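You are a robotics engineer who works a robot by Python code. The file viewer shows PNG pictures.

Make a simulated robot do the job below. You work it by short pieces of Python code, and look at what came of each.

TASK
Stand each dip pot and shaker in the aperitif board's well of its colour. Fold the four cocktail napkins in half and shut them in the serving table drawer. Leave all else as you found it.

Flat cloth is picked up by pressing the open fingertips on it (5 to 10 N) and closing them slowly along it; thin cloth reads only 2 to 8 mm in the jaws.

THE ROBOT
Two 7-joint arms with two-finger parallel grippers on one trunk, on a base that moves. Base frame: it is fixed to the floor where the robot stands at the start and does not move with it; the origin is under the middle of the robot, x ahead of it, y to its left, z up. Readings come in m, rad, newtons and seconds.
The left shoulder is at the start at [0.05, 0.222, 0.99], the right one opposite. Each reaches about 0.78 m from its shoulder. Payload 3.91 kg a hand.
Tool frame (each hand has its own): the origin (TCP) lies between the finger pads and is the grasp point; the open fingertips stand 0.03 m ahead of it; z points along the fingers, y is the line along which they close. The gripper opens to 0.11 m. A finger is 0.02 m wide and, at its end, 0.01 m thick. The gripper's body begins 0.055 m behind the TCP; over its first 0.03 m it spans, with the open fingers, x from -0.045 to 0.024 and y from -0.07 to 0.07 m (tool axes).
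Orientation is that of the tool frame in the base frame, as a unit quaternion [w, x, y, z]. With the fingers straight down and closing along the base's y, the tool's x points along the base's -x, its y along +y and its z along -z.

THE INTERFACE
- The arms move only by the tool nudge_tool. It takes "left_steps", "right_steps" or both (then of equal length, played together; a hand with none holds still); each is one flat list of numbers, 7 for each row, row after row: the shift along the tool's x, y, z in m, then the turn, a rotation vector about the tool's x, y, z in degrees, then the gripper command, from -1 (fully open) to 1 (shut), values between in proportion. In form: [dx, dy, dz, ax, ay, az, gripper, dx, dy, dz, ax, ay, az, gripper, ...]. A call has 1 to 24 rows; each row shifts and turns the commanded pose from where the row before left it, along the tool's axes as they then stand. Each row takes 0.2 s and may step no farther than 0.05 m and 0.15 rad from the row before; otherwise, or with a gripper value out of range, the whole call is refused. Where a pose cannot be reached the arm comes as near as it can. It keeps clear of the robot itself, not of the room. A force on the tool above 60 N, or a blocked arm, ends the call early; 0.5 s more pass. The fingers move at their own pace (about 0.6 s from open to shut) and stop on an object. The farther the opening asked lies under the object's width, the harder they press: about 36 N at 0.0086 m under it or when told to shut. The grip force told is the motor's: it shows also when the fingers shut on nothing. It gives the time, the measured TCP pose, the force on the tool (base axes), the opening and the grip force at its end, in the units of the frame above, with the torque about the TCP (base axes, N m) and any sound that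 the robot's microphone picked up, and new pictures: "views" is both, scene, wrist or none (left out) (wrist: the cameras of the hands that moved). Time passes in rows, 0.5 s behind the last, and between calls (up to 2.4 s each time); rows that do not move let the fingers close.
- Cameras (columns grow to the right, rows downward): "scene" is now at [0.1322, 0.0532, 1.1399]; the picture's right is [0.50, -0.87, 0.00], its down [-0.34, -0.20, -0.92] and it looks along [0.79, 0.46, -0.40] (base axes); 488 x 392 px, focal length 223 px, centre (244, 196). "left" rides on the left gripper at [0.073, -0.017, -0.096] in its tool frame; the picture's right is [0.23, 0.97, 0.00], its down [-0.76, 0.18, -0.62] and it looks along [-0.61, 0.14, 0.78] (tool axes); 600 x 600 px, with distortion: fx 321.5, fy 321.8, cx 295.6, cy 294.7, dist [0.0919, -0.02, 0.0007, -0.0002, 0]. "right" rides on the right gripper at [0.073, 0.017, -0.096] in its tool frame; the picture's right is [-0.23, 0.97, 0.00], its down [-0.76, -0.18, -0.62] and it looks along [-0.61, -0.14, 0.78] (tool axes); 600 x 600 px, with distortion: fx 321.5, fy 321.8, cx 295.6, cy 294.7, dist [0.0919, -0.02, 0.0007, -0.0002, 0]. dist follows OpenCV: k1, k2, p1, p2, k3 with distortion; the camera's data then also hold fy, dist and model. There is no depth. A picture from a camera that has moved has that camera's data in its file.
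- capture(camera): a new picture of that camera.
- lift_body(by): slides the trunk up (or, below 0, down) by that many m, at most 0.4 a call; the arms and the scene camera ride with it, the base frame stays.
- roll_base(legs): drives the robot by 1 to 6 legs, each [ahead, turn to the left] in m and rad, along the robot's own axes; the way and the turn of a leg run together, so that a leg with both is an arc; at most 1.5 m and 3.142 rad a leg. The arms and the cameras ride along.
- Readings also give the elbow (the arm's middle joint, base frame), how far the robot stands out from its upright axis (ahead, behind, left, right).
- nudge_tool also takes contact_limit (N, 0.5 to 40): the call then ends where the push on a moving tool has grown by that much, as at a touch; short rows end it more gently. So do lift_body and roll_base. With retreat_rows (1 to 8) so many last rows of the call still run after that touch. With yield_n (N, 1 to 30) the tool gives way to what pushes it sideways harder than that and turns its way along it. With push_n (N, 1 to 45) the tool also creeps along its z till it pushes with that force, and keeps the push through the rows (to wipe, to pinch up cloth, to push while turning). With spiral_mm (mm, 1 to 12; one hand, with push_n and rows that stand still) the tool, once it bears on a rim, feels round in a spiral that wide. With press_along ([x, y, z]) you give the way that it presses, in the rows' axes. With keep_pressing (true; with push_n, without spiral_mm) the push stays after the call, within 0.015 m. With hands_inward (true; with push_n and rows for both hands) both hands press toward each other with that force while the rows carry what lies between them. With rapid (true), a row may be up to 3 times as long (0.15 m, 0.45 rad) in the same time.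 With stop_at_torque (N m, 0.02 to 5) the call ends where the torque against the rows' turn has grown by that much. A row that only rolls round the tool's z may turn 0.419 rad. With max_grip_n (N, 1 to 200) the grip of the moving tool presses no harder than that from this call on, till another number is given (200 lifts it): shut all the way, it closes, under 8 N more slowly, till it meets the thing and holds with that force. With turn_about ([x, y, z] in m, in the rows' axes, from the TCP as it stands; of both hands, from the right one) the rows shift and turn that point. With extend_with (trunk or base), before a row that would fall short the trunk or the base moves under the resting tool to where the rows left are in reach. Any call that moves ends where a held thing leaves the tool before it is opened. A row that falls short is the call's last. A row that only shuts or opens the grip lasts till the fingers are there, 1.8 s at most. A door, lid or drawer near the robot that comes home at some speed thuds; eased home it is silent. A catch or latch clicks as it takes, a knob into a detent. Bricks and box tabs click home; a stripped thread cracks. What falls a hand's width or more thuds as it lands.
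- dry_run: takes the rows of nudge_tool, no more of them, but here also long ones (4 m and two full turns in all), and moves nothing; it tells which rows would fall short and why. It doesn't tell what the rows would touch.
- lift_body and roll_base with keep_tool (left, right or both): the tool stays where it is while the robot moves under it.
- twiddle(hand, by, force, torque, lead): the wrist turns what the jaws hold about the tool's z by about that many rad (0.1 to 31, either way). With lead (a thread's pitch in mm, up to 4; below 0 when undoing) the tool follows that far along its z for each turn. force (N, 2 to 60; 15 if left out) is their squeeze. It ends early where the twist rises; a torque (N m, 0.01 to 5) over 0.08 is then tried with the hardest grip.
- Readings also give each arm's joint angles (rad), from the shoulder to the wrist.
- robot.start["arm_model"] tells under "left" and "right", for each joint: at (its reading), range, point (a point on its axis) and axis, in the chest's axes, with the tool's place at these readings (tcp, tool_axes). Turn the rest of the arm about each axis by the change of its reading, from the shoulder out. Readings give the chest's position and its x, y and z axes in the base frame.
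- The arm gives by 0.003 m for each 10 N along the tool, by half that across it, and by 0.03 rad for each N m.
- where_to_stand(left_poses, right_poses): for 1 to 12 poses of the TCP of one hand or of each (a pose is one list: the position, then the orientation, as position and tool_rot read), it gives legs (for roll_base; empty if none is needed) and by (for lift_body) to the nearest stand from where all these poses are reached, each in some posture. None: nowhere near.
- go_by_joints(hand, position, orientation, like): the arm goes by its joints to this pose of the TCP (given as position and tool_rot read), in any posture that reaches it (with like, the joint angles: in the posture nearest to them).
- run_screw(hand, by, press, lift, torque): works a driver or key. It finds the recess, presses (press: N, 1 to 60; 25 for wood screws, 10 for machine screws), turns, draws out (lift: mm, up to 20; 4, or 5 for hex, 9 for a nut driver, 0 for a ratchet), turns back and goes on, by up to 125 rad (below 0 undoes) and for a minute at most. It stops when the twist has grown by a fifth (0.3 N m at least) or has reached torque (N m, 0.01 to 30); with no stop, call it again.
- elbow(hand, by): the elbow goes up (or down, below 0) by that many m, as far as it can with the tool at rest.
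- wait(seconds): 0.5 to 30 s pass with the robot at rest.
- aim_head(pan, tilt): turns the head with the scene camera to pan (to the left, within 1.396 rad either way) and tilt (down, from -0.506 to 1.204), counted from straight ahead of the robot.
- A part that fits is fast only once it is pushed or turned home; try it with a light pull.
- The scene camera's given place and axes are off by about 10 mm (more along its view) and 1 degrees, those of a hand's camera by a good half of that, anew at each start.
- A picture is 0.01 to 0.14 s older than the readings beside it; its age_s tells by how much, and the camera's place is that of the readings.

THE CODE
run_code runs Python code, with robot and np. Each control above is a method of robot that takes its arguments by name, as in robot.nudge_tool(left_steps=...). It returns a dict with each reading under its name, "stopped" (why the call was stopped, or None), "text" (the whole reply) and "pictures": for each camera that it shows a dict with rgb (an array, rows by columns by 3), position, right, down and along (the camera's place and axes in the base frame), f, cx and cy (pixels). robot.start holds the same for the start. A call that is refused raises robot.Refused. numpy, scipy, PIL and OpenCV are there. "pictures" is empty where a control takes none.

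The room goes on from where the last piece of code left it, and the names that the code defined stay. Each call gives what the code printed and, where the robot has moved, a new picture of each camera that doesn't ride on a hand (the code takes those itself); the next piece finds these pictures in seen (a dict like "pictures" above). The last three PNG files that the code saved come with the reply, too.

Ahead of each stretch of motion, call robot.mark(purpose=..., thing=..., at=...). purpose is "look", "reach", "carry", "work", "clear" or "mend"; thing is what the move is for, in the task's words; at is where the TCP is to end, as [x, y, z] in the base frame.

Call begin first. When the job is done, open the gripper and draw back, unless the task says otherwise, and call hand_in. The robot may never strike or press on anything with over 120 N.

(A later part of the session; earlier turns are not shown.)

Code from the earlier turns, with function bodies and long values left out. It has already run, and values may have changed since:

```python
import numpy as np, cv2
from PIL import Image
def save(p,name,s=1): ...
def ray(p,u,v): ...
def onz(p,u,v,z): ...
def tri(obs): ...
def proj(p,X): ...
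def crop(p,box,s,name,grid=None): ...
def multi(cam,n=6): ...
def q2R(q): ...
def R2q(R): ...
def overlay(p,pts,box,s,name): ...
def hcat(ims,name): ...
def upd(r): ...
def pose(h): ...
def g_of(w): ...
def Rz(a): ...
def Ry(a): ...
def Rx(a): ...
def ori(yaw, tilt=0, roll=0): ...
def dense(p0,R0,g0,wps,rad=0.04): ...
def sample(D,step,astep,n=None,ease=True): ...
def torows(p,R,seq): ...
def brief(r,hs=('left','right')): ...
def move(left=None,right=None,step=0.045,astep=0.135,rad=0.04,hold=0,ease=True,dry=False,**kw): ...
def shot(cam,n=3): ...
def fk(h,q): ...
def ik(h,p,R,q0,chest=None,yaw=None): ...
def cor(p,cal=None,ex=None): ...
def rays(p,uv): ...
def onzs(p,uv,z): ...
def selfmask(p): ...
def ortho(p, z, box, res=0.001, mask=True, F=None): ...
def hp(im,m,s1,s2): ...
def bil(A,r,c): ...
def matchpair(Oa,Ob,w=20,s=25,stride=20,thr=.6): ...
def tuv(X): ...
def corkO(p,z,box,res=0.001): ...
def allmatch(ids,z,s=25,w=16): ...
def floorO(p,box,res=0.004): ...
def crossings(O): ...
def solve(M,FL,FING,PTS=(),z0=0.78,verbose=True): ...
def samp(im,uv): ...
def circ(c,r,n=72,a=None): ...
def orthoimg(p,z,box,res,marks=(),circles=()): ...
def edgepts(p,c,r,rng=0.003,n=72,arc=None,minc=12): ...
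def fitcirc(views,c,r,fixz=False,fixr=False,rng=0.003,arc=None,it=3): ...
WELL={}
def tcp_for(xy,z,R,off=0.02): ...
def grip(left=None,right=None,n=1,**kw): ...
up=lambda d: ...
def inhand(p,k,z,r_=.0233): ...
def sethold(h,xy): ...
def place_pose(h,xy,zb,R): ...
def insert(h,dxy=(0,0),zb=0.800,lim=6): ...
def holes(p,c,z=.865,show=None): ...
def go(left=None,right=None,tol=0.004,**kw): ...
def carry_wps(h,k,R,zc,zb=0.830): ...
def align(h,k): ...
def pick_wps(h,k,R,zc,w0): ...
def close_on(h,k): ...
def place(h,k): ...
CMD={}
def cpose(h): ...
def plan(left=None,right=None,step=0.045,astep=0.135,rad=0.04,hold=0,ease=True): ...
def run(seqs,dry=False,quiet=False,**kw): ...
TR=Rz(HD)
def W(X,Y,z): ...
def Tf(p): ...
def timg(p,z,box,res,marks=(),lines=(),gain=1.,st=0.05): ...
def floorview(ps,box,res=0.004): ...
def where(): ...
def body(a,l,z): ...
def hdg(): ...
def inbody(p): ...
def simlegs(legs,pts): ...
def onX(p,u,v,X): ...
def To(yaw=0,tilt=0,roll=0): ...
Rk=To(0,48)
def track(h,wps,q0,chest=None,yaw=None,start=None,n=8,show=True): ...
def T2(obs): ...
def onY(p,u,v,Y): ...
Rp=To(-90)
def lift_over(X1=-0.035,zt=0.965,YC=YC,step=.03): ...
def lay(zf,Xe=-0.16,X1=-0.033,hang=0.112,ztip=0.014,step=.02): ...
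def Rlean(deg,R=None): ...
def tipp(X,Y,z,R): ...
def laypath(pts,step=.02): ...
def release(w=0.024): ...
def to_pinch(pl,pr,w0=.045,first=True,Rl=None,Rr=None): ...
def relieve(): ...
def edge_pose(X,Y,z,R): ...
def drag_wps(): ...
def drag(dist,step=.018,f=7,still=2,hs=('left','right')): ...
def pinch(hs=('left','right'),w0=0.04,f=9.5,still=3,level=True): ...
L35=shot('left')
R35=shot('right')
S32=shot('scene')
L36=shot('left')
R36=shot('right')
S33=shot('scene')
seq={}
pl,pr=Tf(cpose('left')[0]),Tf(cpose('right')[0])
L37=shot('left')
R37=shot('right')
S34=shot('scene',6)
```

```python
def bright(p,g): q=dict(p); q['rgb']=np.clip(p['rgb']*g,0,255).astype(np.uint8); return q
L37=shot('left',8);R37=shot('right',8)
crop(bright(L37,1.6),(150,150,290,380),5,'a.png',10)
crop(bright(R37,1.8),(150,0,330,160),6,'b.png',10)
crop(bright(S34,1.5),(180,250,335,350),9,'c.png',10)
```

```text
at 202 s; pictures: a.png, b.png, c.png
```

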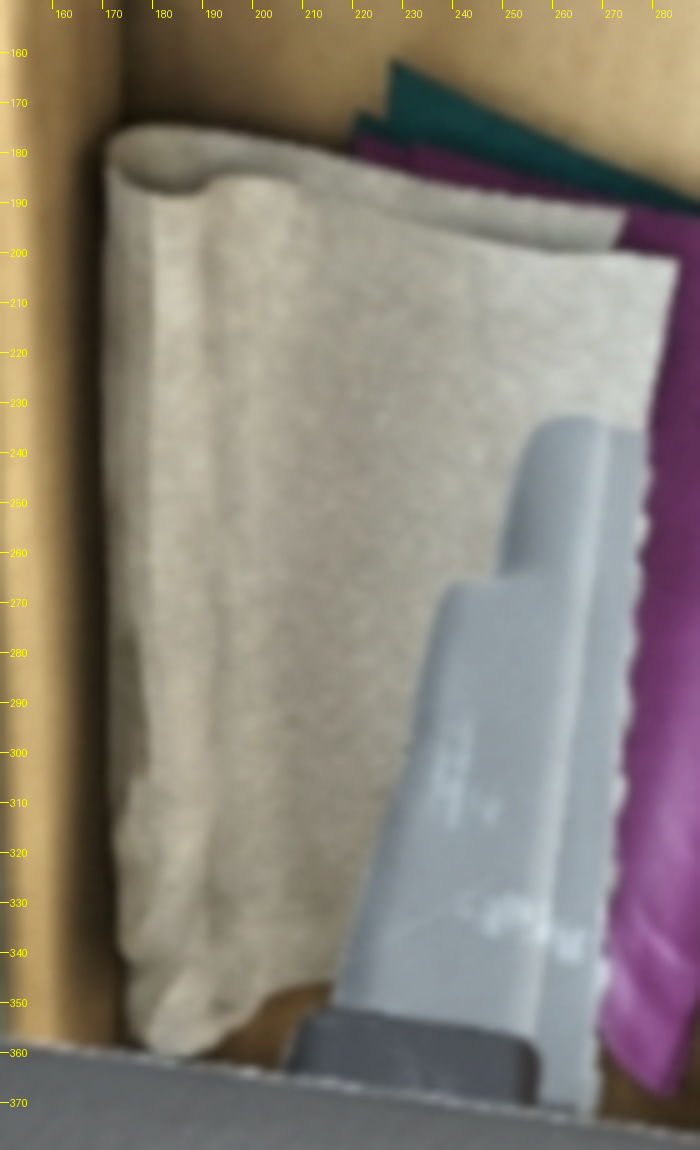

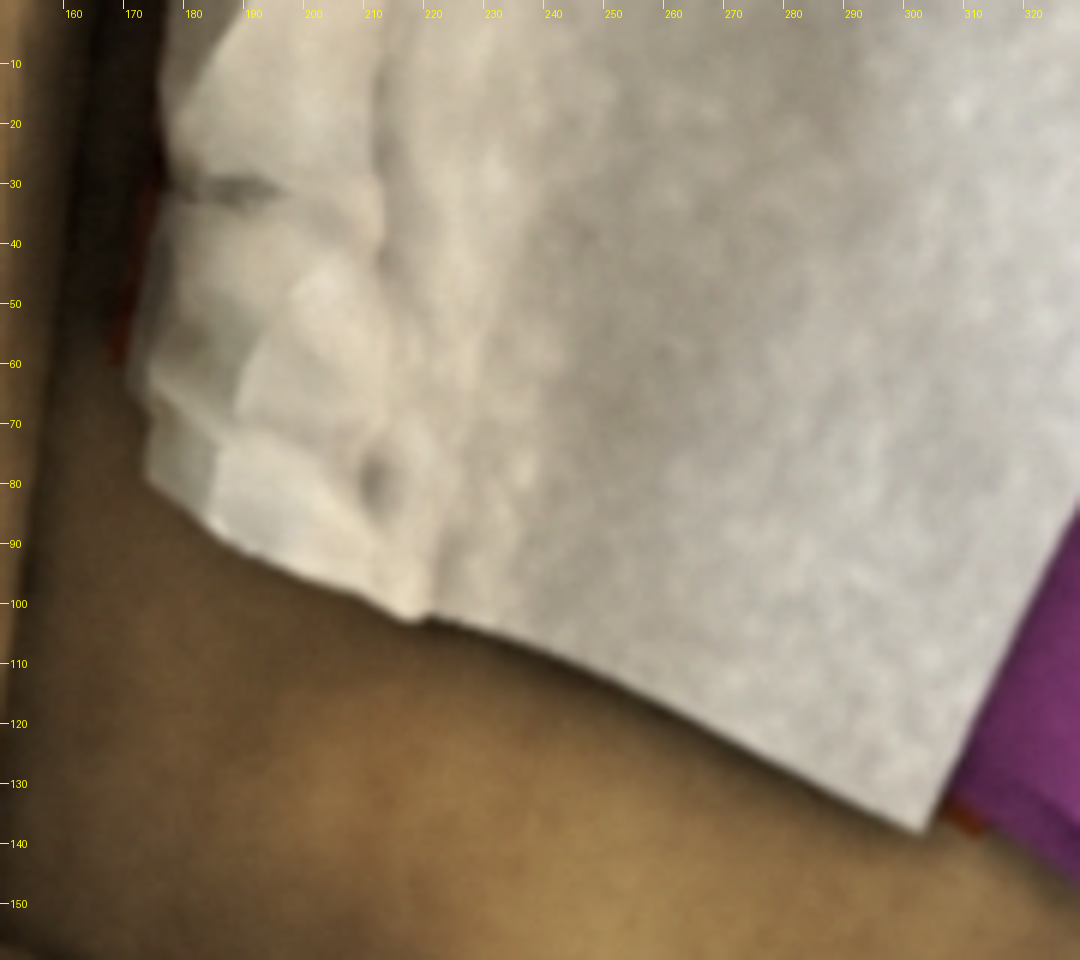

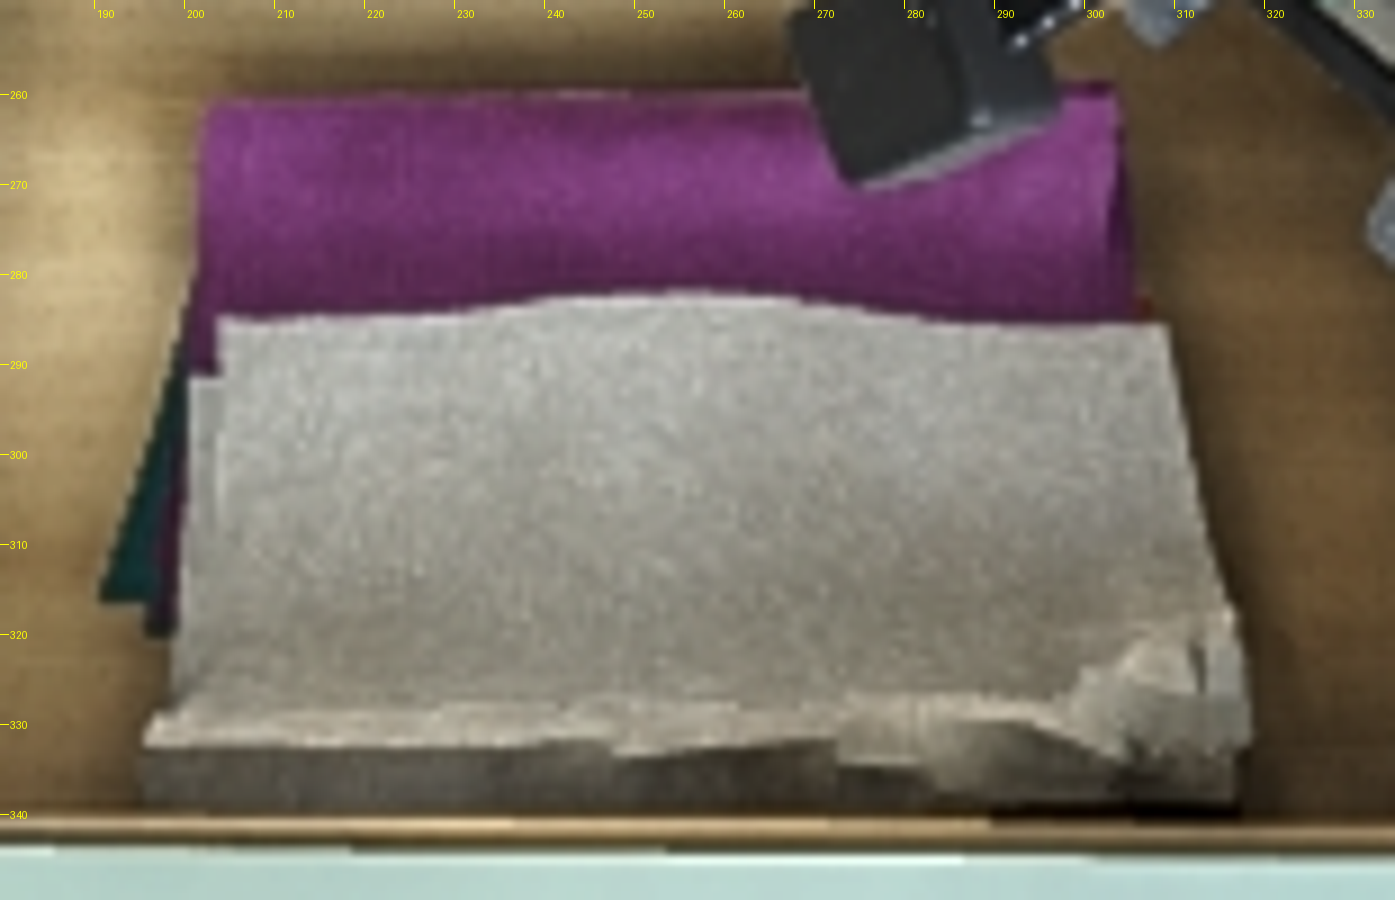

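```python
print('loop top left',T2([(L37,181,188.5),(S34,195.5,332)]))
print('loop low left',T2([(L37,173,177),(S34,196.5,339.5)]))
print('top corner left',T2([(L37,285,201),(S34,203.7,284.7)]),'under',T2([(L37,275,191.5),(S34,200.7,291.3)]))
print('top corner right',T2([(R37,303,138),(S34,309.2,285.5)]))
print('loop right',T2([(R37,185,87),(S34,318.3,331)]),T2([(R37,217,103),(S34,316,317)]),T2([(R37,174,79),(S34,317,336)]),T2([(R37,185,87),(L37,180,360)]))
print('purple crease right',T2([(R37,366,171),(S34,303.3,259.3),(L37,283,368)]))
```

```text
loop top left (array([-0.1796,  0.7263,  0.7166]), array([1.2, 1.2]))
loop low left (array([-0.1908,  0.7269,  0.6983]), array([2.9, 2.9]))
top corner left (array([-0.0773,  0.727 ,  0.6867]), array([1.5, 1.5])) under (array([-0.0904,  0.7329,  0.6817]), array([1., 1.]))
top corner right (array([-0.0758,  0.4758,  0.682 ]), array([1.6, 1.6]))
loop right (array([-0.1739,  0.4798,  0.7089]), array([0.6, 0.6])) (array([-0.151 ,  0.4829,  0.7184]), array([0.4, 0.4])) (array([-0.1819,  0.4825,  0.7086]), array([2.2, 2.2])) (array([-0.1719,  0.488 ,  0.7325]), array([0.3, 0.3]))
purple crease right (array([-0.0266,  0.4892,  0.7204]), array([1.2, 1.2, 0.9]))
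at 202 s; pictures: none, as the robot has not moved
```

```python
robot.mark(purpose='reach',thing='serving table drawer knob',at=W(-0.257,0.607,0.731).tolist())
r=upd(robot.roll_base(legs=[[-0.18,0]])); CMD.clear(); brief(r,[]); where()
S35=shot('scene',6); save(S35,'a.png',2.5)
print(Tf(onz(cor(S34),258.5,374,0.7185)))
KN2=W(-0.2425,0.607,0.7185); print(proj(cor(S35),KN2)*2.5); gk2=KN2-Rk[:,2]*0.019
w=[(gk2-Rk[:,2]*.05+up(.01),Rk,g_of(.048),.03),(gk2,Rk)]
d=move(right=w+[(gk2+TR@np.array([.245,0,0]),Rk)],step=.03,dry=True)
print(Tf(pose('right')[0]),Tf(pose('left')[0]))
```

```text
t 203.9 stopped: None
chest in table frame [-0.5677  0.6208  1.1143] heading 0.7174297998506347
[-0.2429  0.6035  0.7185]
[[634.7652 689.8563]]
20 rows every row is in reach
[-0.2755  0.4992  0.8898] [-0.2566  0.7893  0.9307]
at 204 s; pictures: scene, a.png
```

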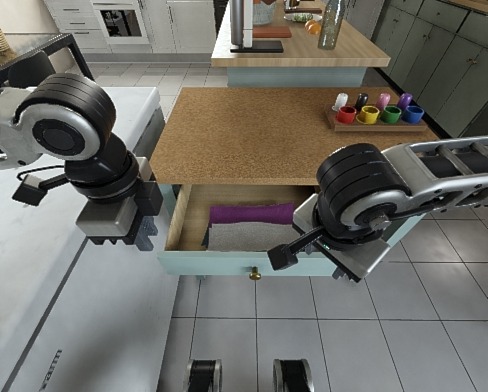

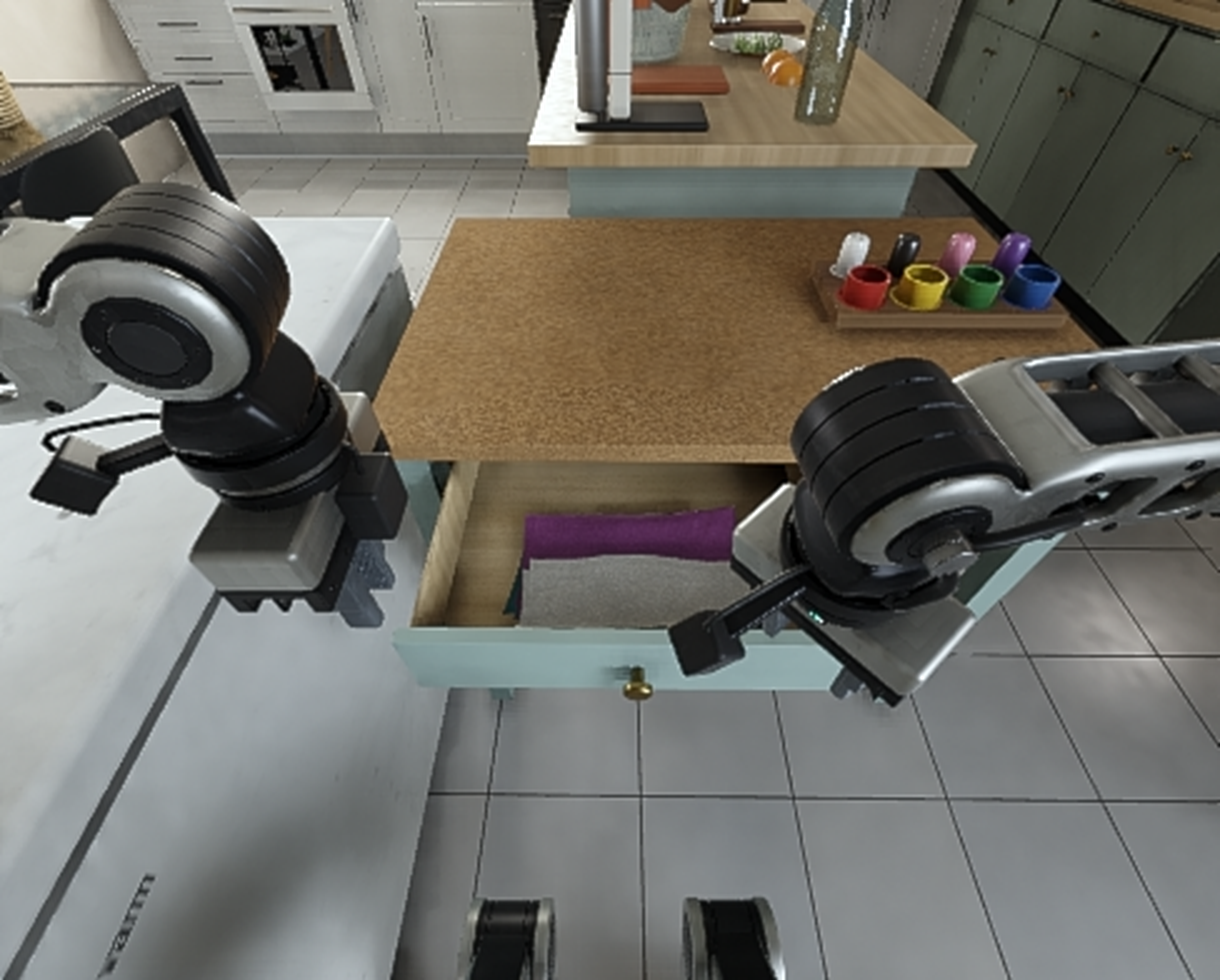

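```python
r=go(right=w,step=.03)
R38=shot('right'); print(proj(cor(R38),KN2)); save(R38,'a.png',1)
r=grip(right=0.0); assert 0.022<r['right_opening']<0.033
robot.mark(purpose='work',thing='serving table drawer',at=(gk2+TR@np.array([.243,0,0])).tolist())
r=move(right=[(gk2+TR@np.array([.225,0,0]),Rk)],step=.02,yield_n=10)
print(Tf(pose('right')[0]),TR.T@np.array(r['right_wrist_force']))
L38=shot('left');save(L38,'b.png',1.5)
```

```text
12 rows every row is in reach
t 206.7 stopped: None
  right [0.9685, 0.681, 0.731] F [-0.4, -0.3, 0.3] open 0.0463 gf 0.1 elbow [0.825, 0.618, 1.036] q [1.354, -0.122, -2.456, 2.0, -2.724, 1.649, -0.545]
  > right joints allow a turn about the tool's z of: [3.665, -2.618]
   right 12 rows; err mm [-0.4  0.4 -0.2] deg 0.19
[[306.1365 259.5692]]
t 207.7 stopped: None
  right [0.9699, 0.6809, 0.7312] F [1.7, 0.4, -0.3] open 0.0274 gf 36.4 elbow [0.825, 0.618, 1.036] q [1.356, -0.122, -2.454, 2.0, -2.726, 1.646, -0.545]
  > right joints allow a turn about the tool's z of: [3.665, -2.618]
t 210.7 stopped: None
  right [1.0237, 0.4706, 0.7316] F [-7.0, 12.4, 3.0] open 0.0274 gf 36.1 elbow [0.798, 0.599, 1.077] q [1.496, -0.016, -2.424, 1.417, -2.597, 0.962, -0.92]
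  > right joints allow a turn about the tool's z of: [4.363, -2.094]
   right 13 rows; err mm [-1.2  7.9  0.4] deg 0.95
[-0.0396  0.6078  0.7316] [-13.7513  -3.6963   3.    ]
at 211 s; pictures: scene, a.png, b.png
```

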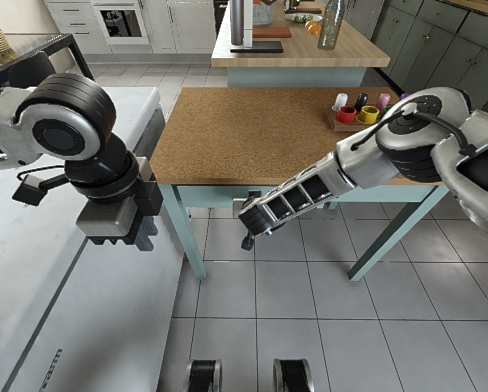

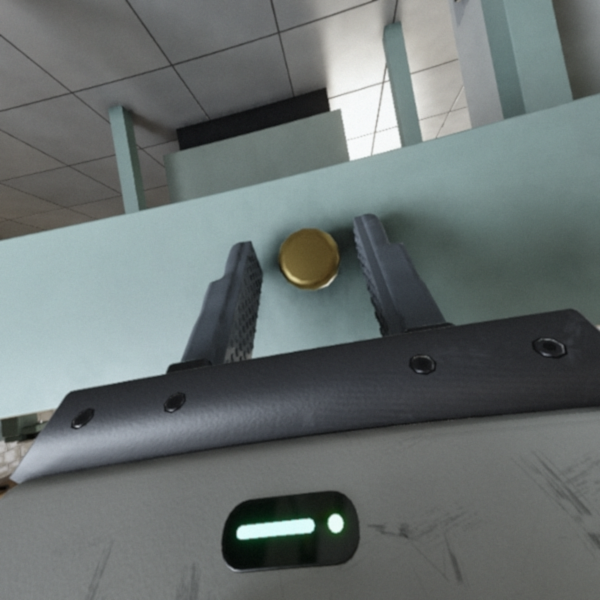

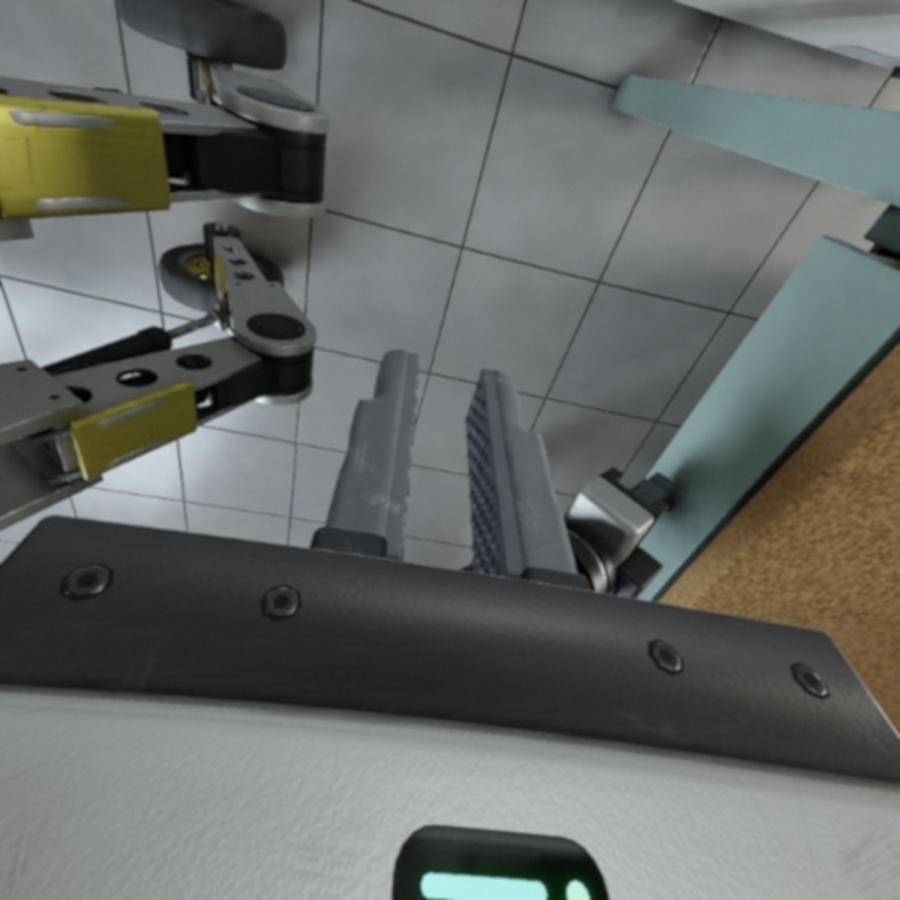

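```python
p0,R0_=pose('right')
r=move(right=[(p0+TR@np.array([0.033,0,0]),R0_)],step=.004,ease=False,contact_limit=10)
print(Tf(pose('right')[0]),TR.T@np.array(r['right_wrist_force']))
L39=shot('left');hcat([Image.fromarray(L38['rgb']),Image.fromarray(L39['rgb'])],'b.png')
```

```text
t 213.2 stopped: stopped in row 9 (right hand): the force on the tool changed by as much as was asked; the commanded pose now lies on the row's line, as far along as the tool got
  right [1.03, 0.446, 0.7316] F [-3.7, 2.1, 0.8] open 0.0274 gf 36.6 elbow [0.783, 0.598, 1.056] q [1.419, 0.037, -2.302, 1.311, -2.623, 0.939, -1.079]
  > right joints allow a turn about the tool's z of: [4.363, -2.094]
  > heard: thud
  > stopped in row 9 (right hand): the force on the tool changed by as much as was asked; the commanded pose now lies on the row's line, as far along as the tool got
   right 9 rows; err mm [-1.9  7.4  0. ] deg 0.2
[-0.0142  0.6078  0.7316] [-2.9542 -3.0615  0.8   ]
at 213 s; pictures: scene, b.png
```

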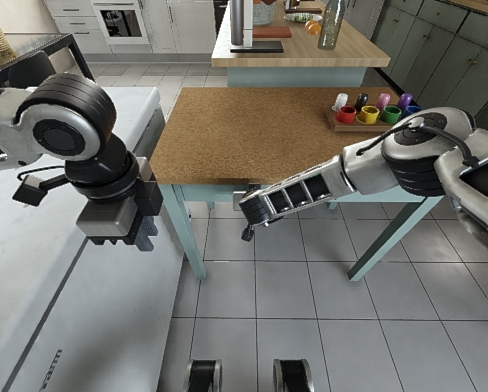

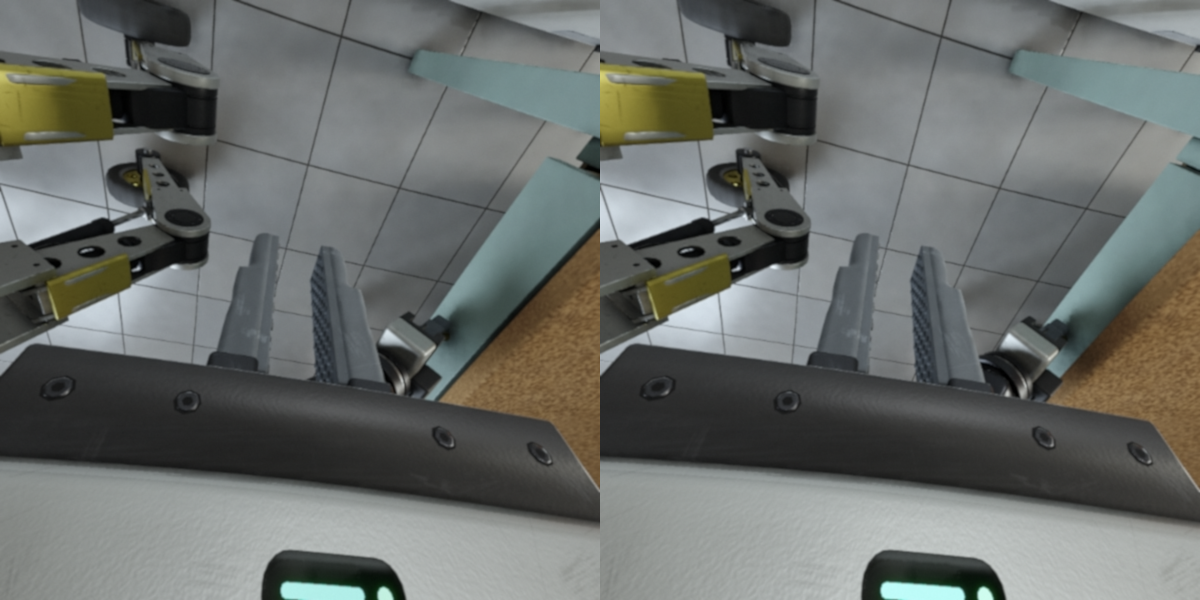

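```python
p0,R0_=pose('right'); CMD.clear()
end=W(-0.17,0.44,0.88)
robot.mark(purpose='clear',thing='serving table drawer knob',at=end.tolist())
r=grip(right=0.05)
pl,Rl_=pose('left')
r=go(right=[(p0-R0_[:,2]*.055,R0_,g_of(.07),.03),(end,To(0,25),-1.0)],left=[(pl,Rl_,-1.0)],step=.035,tol=.008)
S36=shot('scene',6);R39=shot('right');L40=shot('left')
save(S36,'a.png',2.5); crop(S36,(315,85,435,140),10,'b.png')
hcat([Image.fromarray(L40['rgb']),Image.fromarray(R39['rgb'])],'c.png')
print('board now',[np.round(Tf(onz(cor(S36),u/2.5,v/2.5,.8228)),3) for u,v in[(838,318),(1063,319)]],'wells',np.round(Tf(WELL['red']),3),np.round(Tf(WELL['blue']),3))
print('pot rims',[np.round(Tf(onz(cor(S36),u/2.5,v/2.5,.854)),3) for u,v in[(867,274),(1037,273)]])
```

```text
t 214.1 stopped: None
  right [1.0299, 0.446, 0.7317] F [-1.7, -0.7, -1.1] open 0.0504 gf 0.0 elbow [0.783, 0.598, 1.056] q [1.419, 0.037, -2.302, 1.312, -2.623, 0.939, -1.079]
  > right joints allow a turn about the tool's z of: [4.363, -2.094]
10 rows every row is in reach
t 216.7 stopped: None
  left [1.1455, 0.7263, 0.9305] F [-1.2, -0.6, -0.5] open 0.1099 gf 0.0 elbow [1.3991, 0.863, 1.099] q [1.477, 0.911, -1.447, 2.321, 1.567, -1.644, -0.168]
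  right [0.8286, 0.5574, 0.8776] F [2.0, -1.5, -1.5] open 0.1099 gf 0.1 elbow [0.544, 0.632, 1.167] q [1.885, 0.874, -2.199, 2.316, -2.182, 1.129, -1.515]
  > left joints allow a turn about the tool's z of: [2.793, -3.142]
  > right joints allow a turn about the tool's z of: [5.411, -1.571]
   left 10 rows; err mm [ 0.2 -0.1 -0.2] deg 0.17
   right 10 rows; err mm [-0.1  2.2 -2.4] deg 0.97
board now [array([0.211, 0.335, 0.823]), array([0.21 , 0.043, 0.823])] wells [0.264 0.294 0.823] [0.264 0.072 0.823]
pot rims [array([0.268, 0.291, 0.854]), array([0.271, 0.064, 0.854])]
at 217 s; pictures: scene, a.png, b.png, c.png
```

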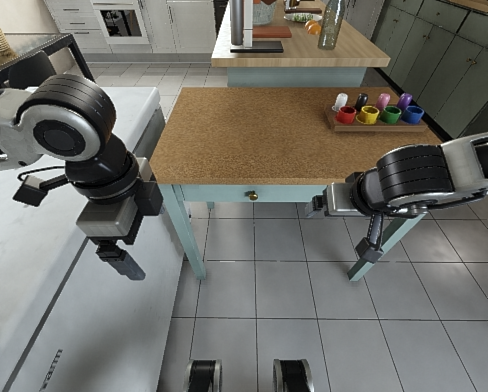

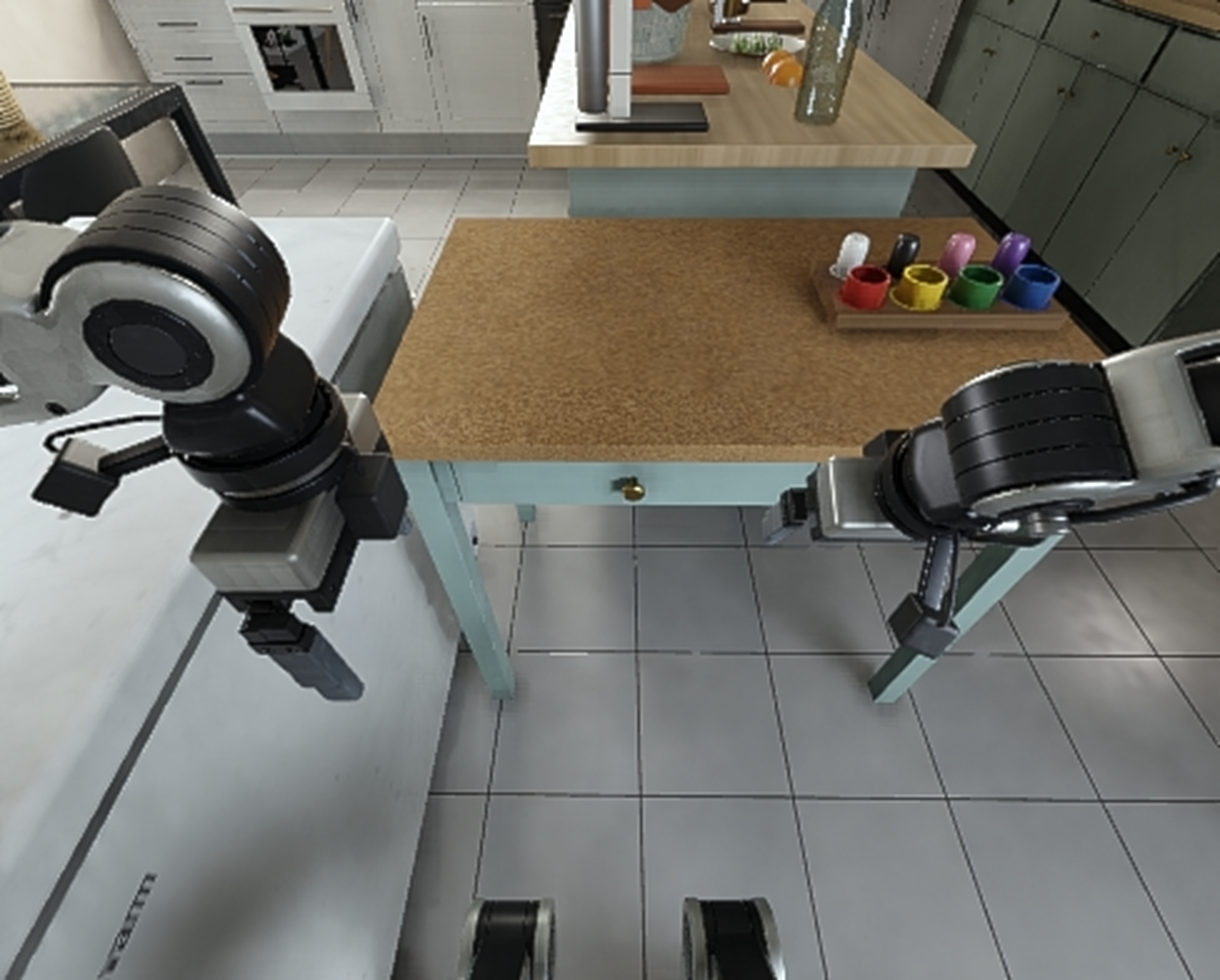

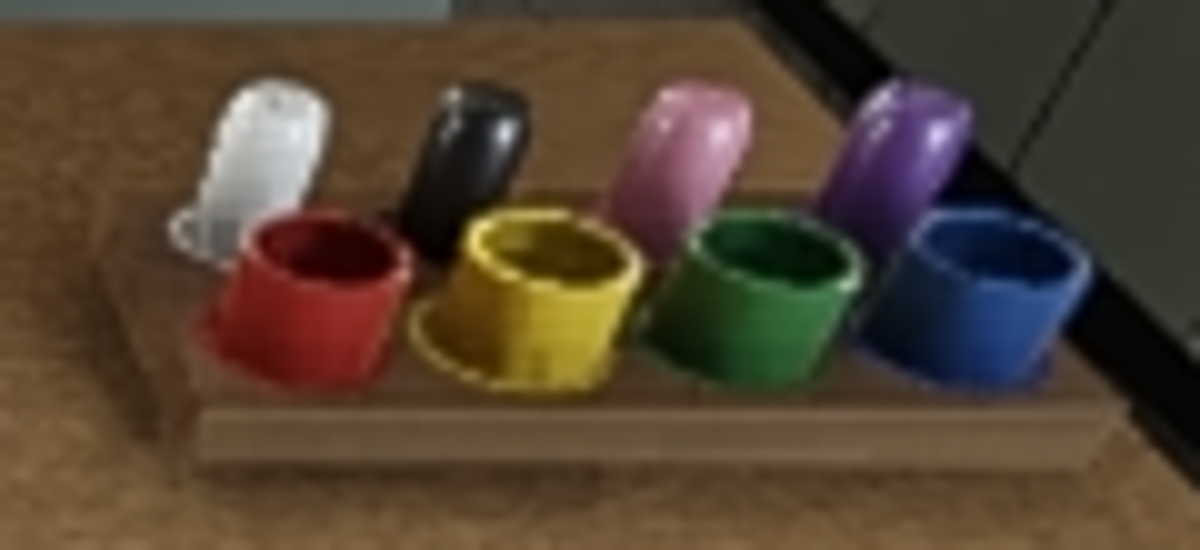

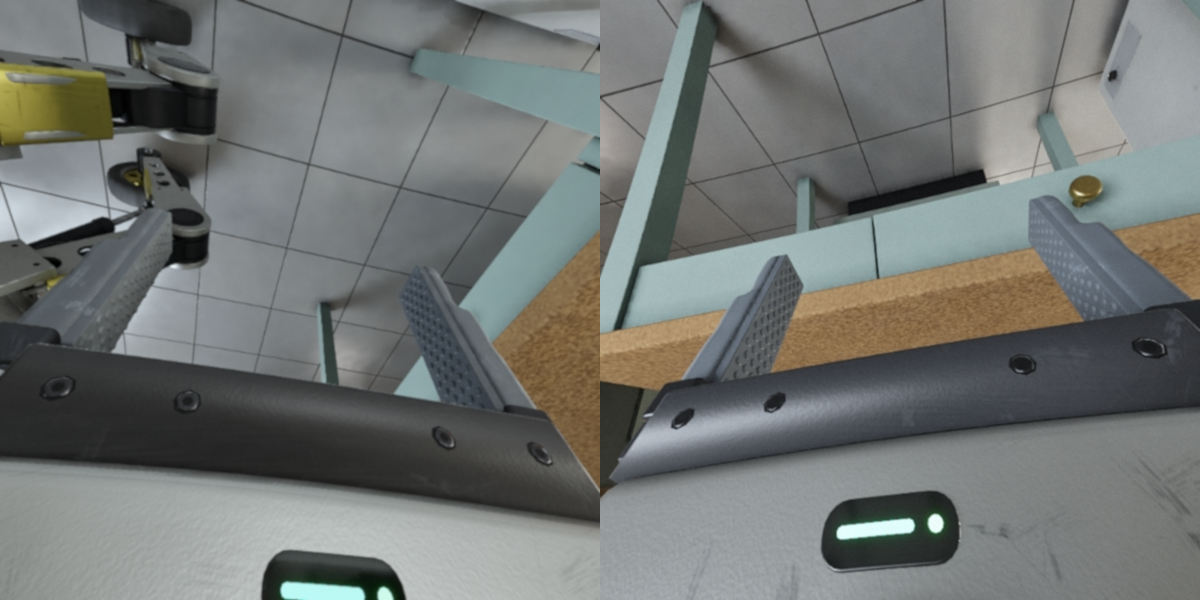

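Request:
hand_in()

```text
Handed in.
```

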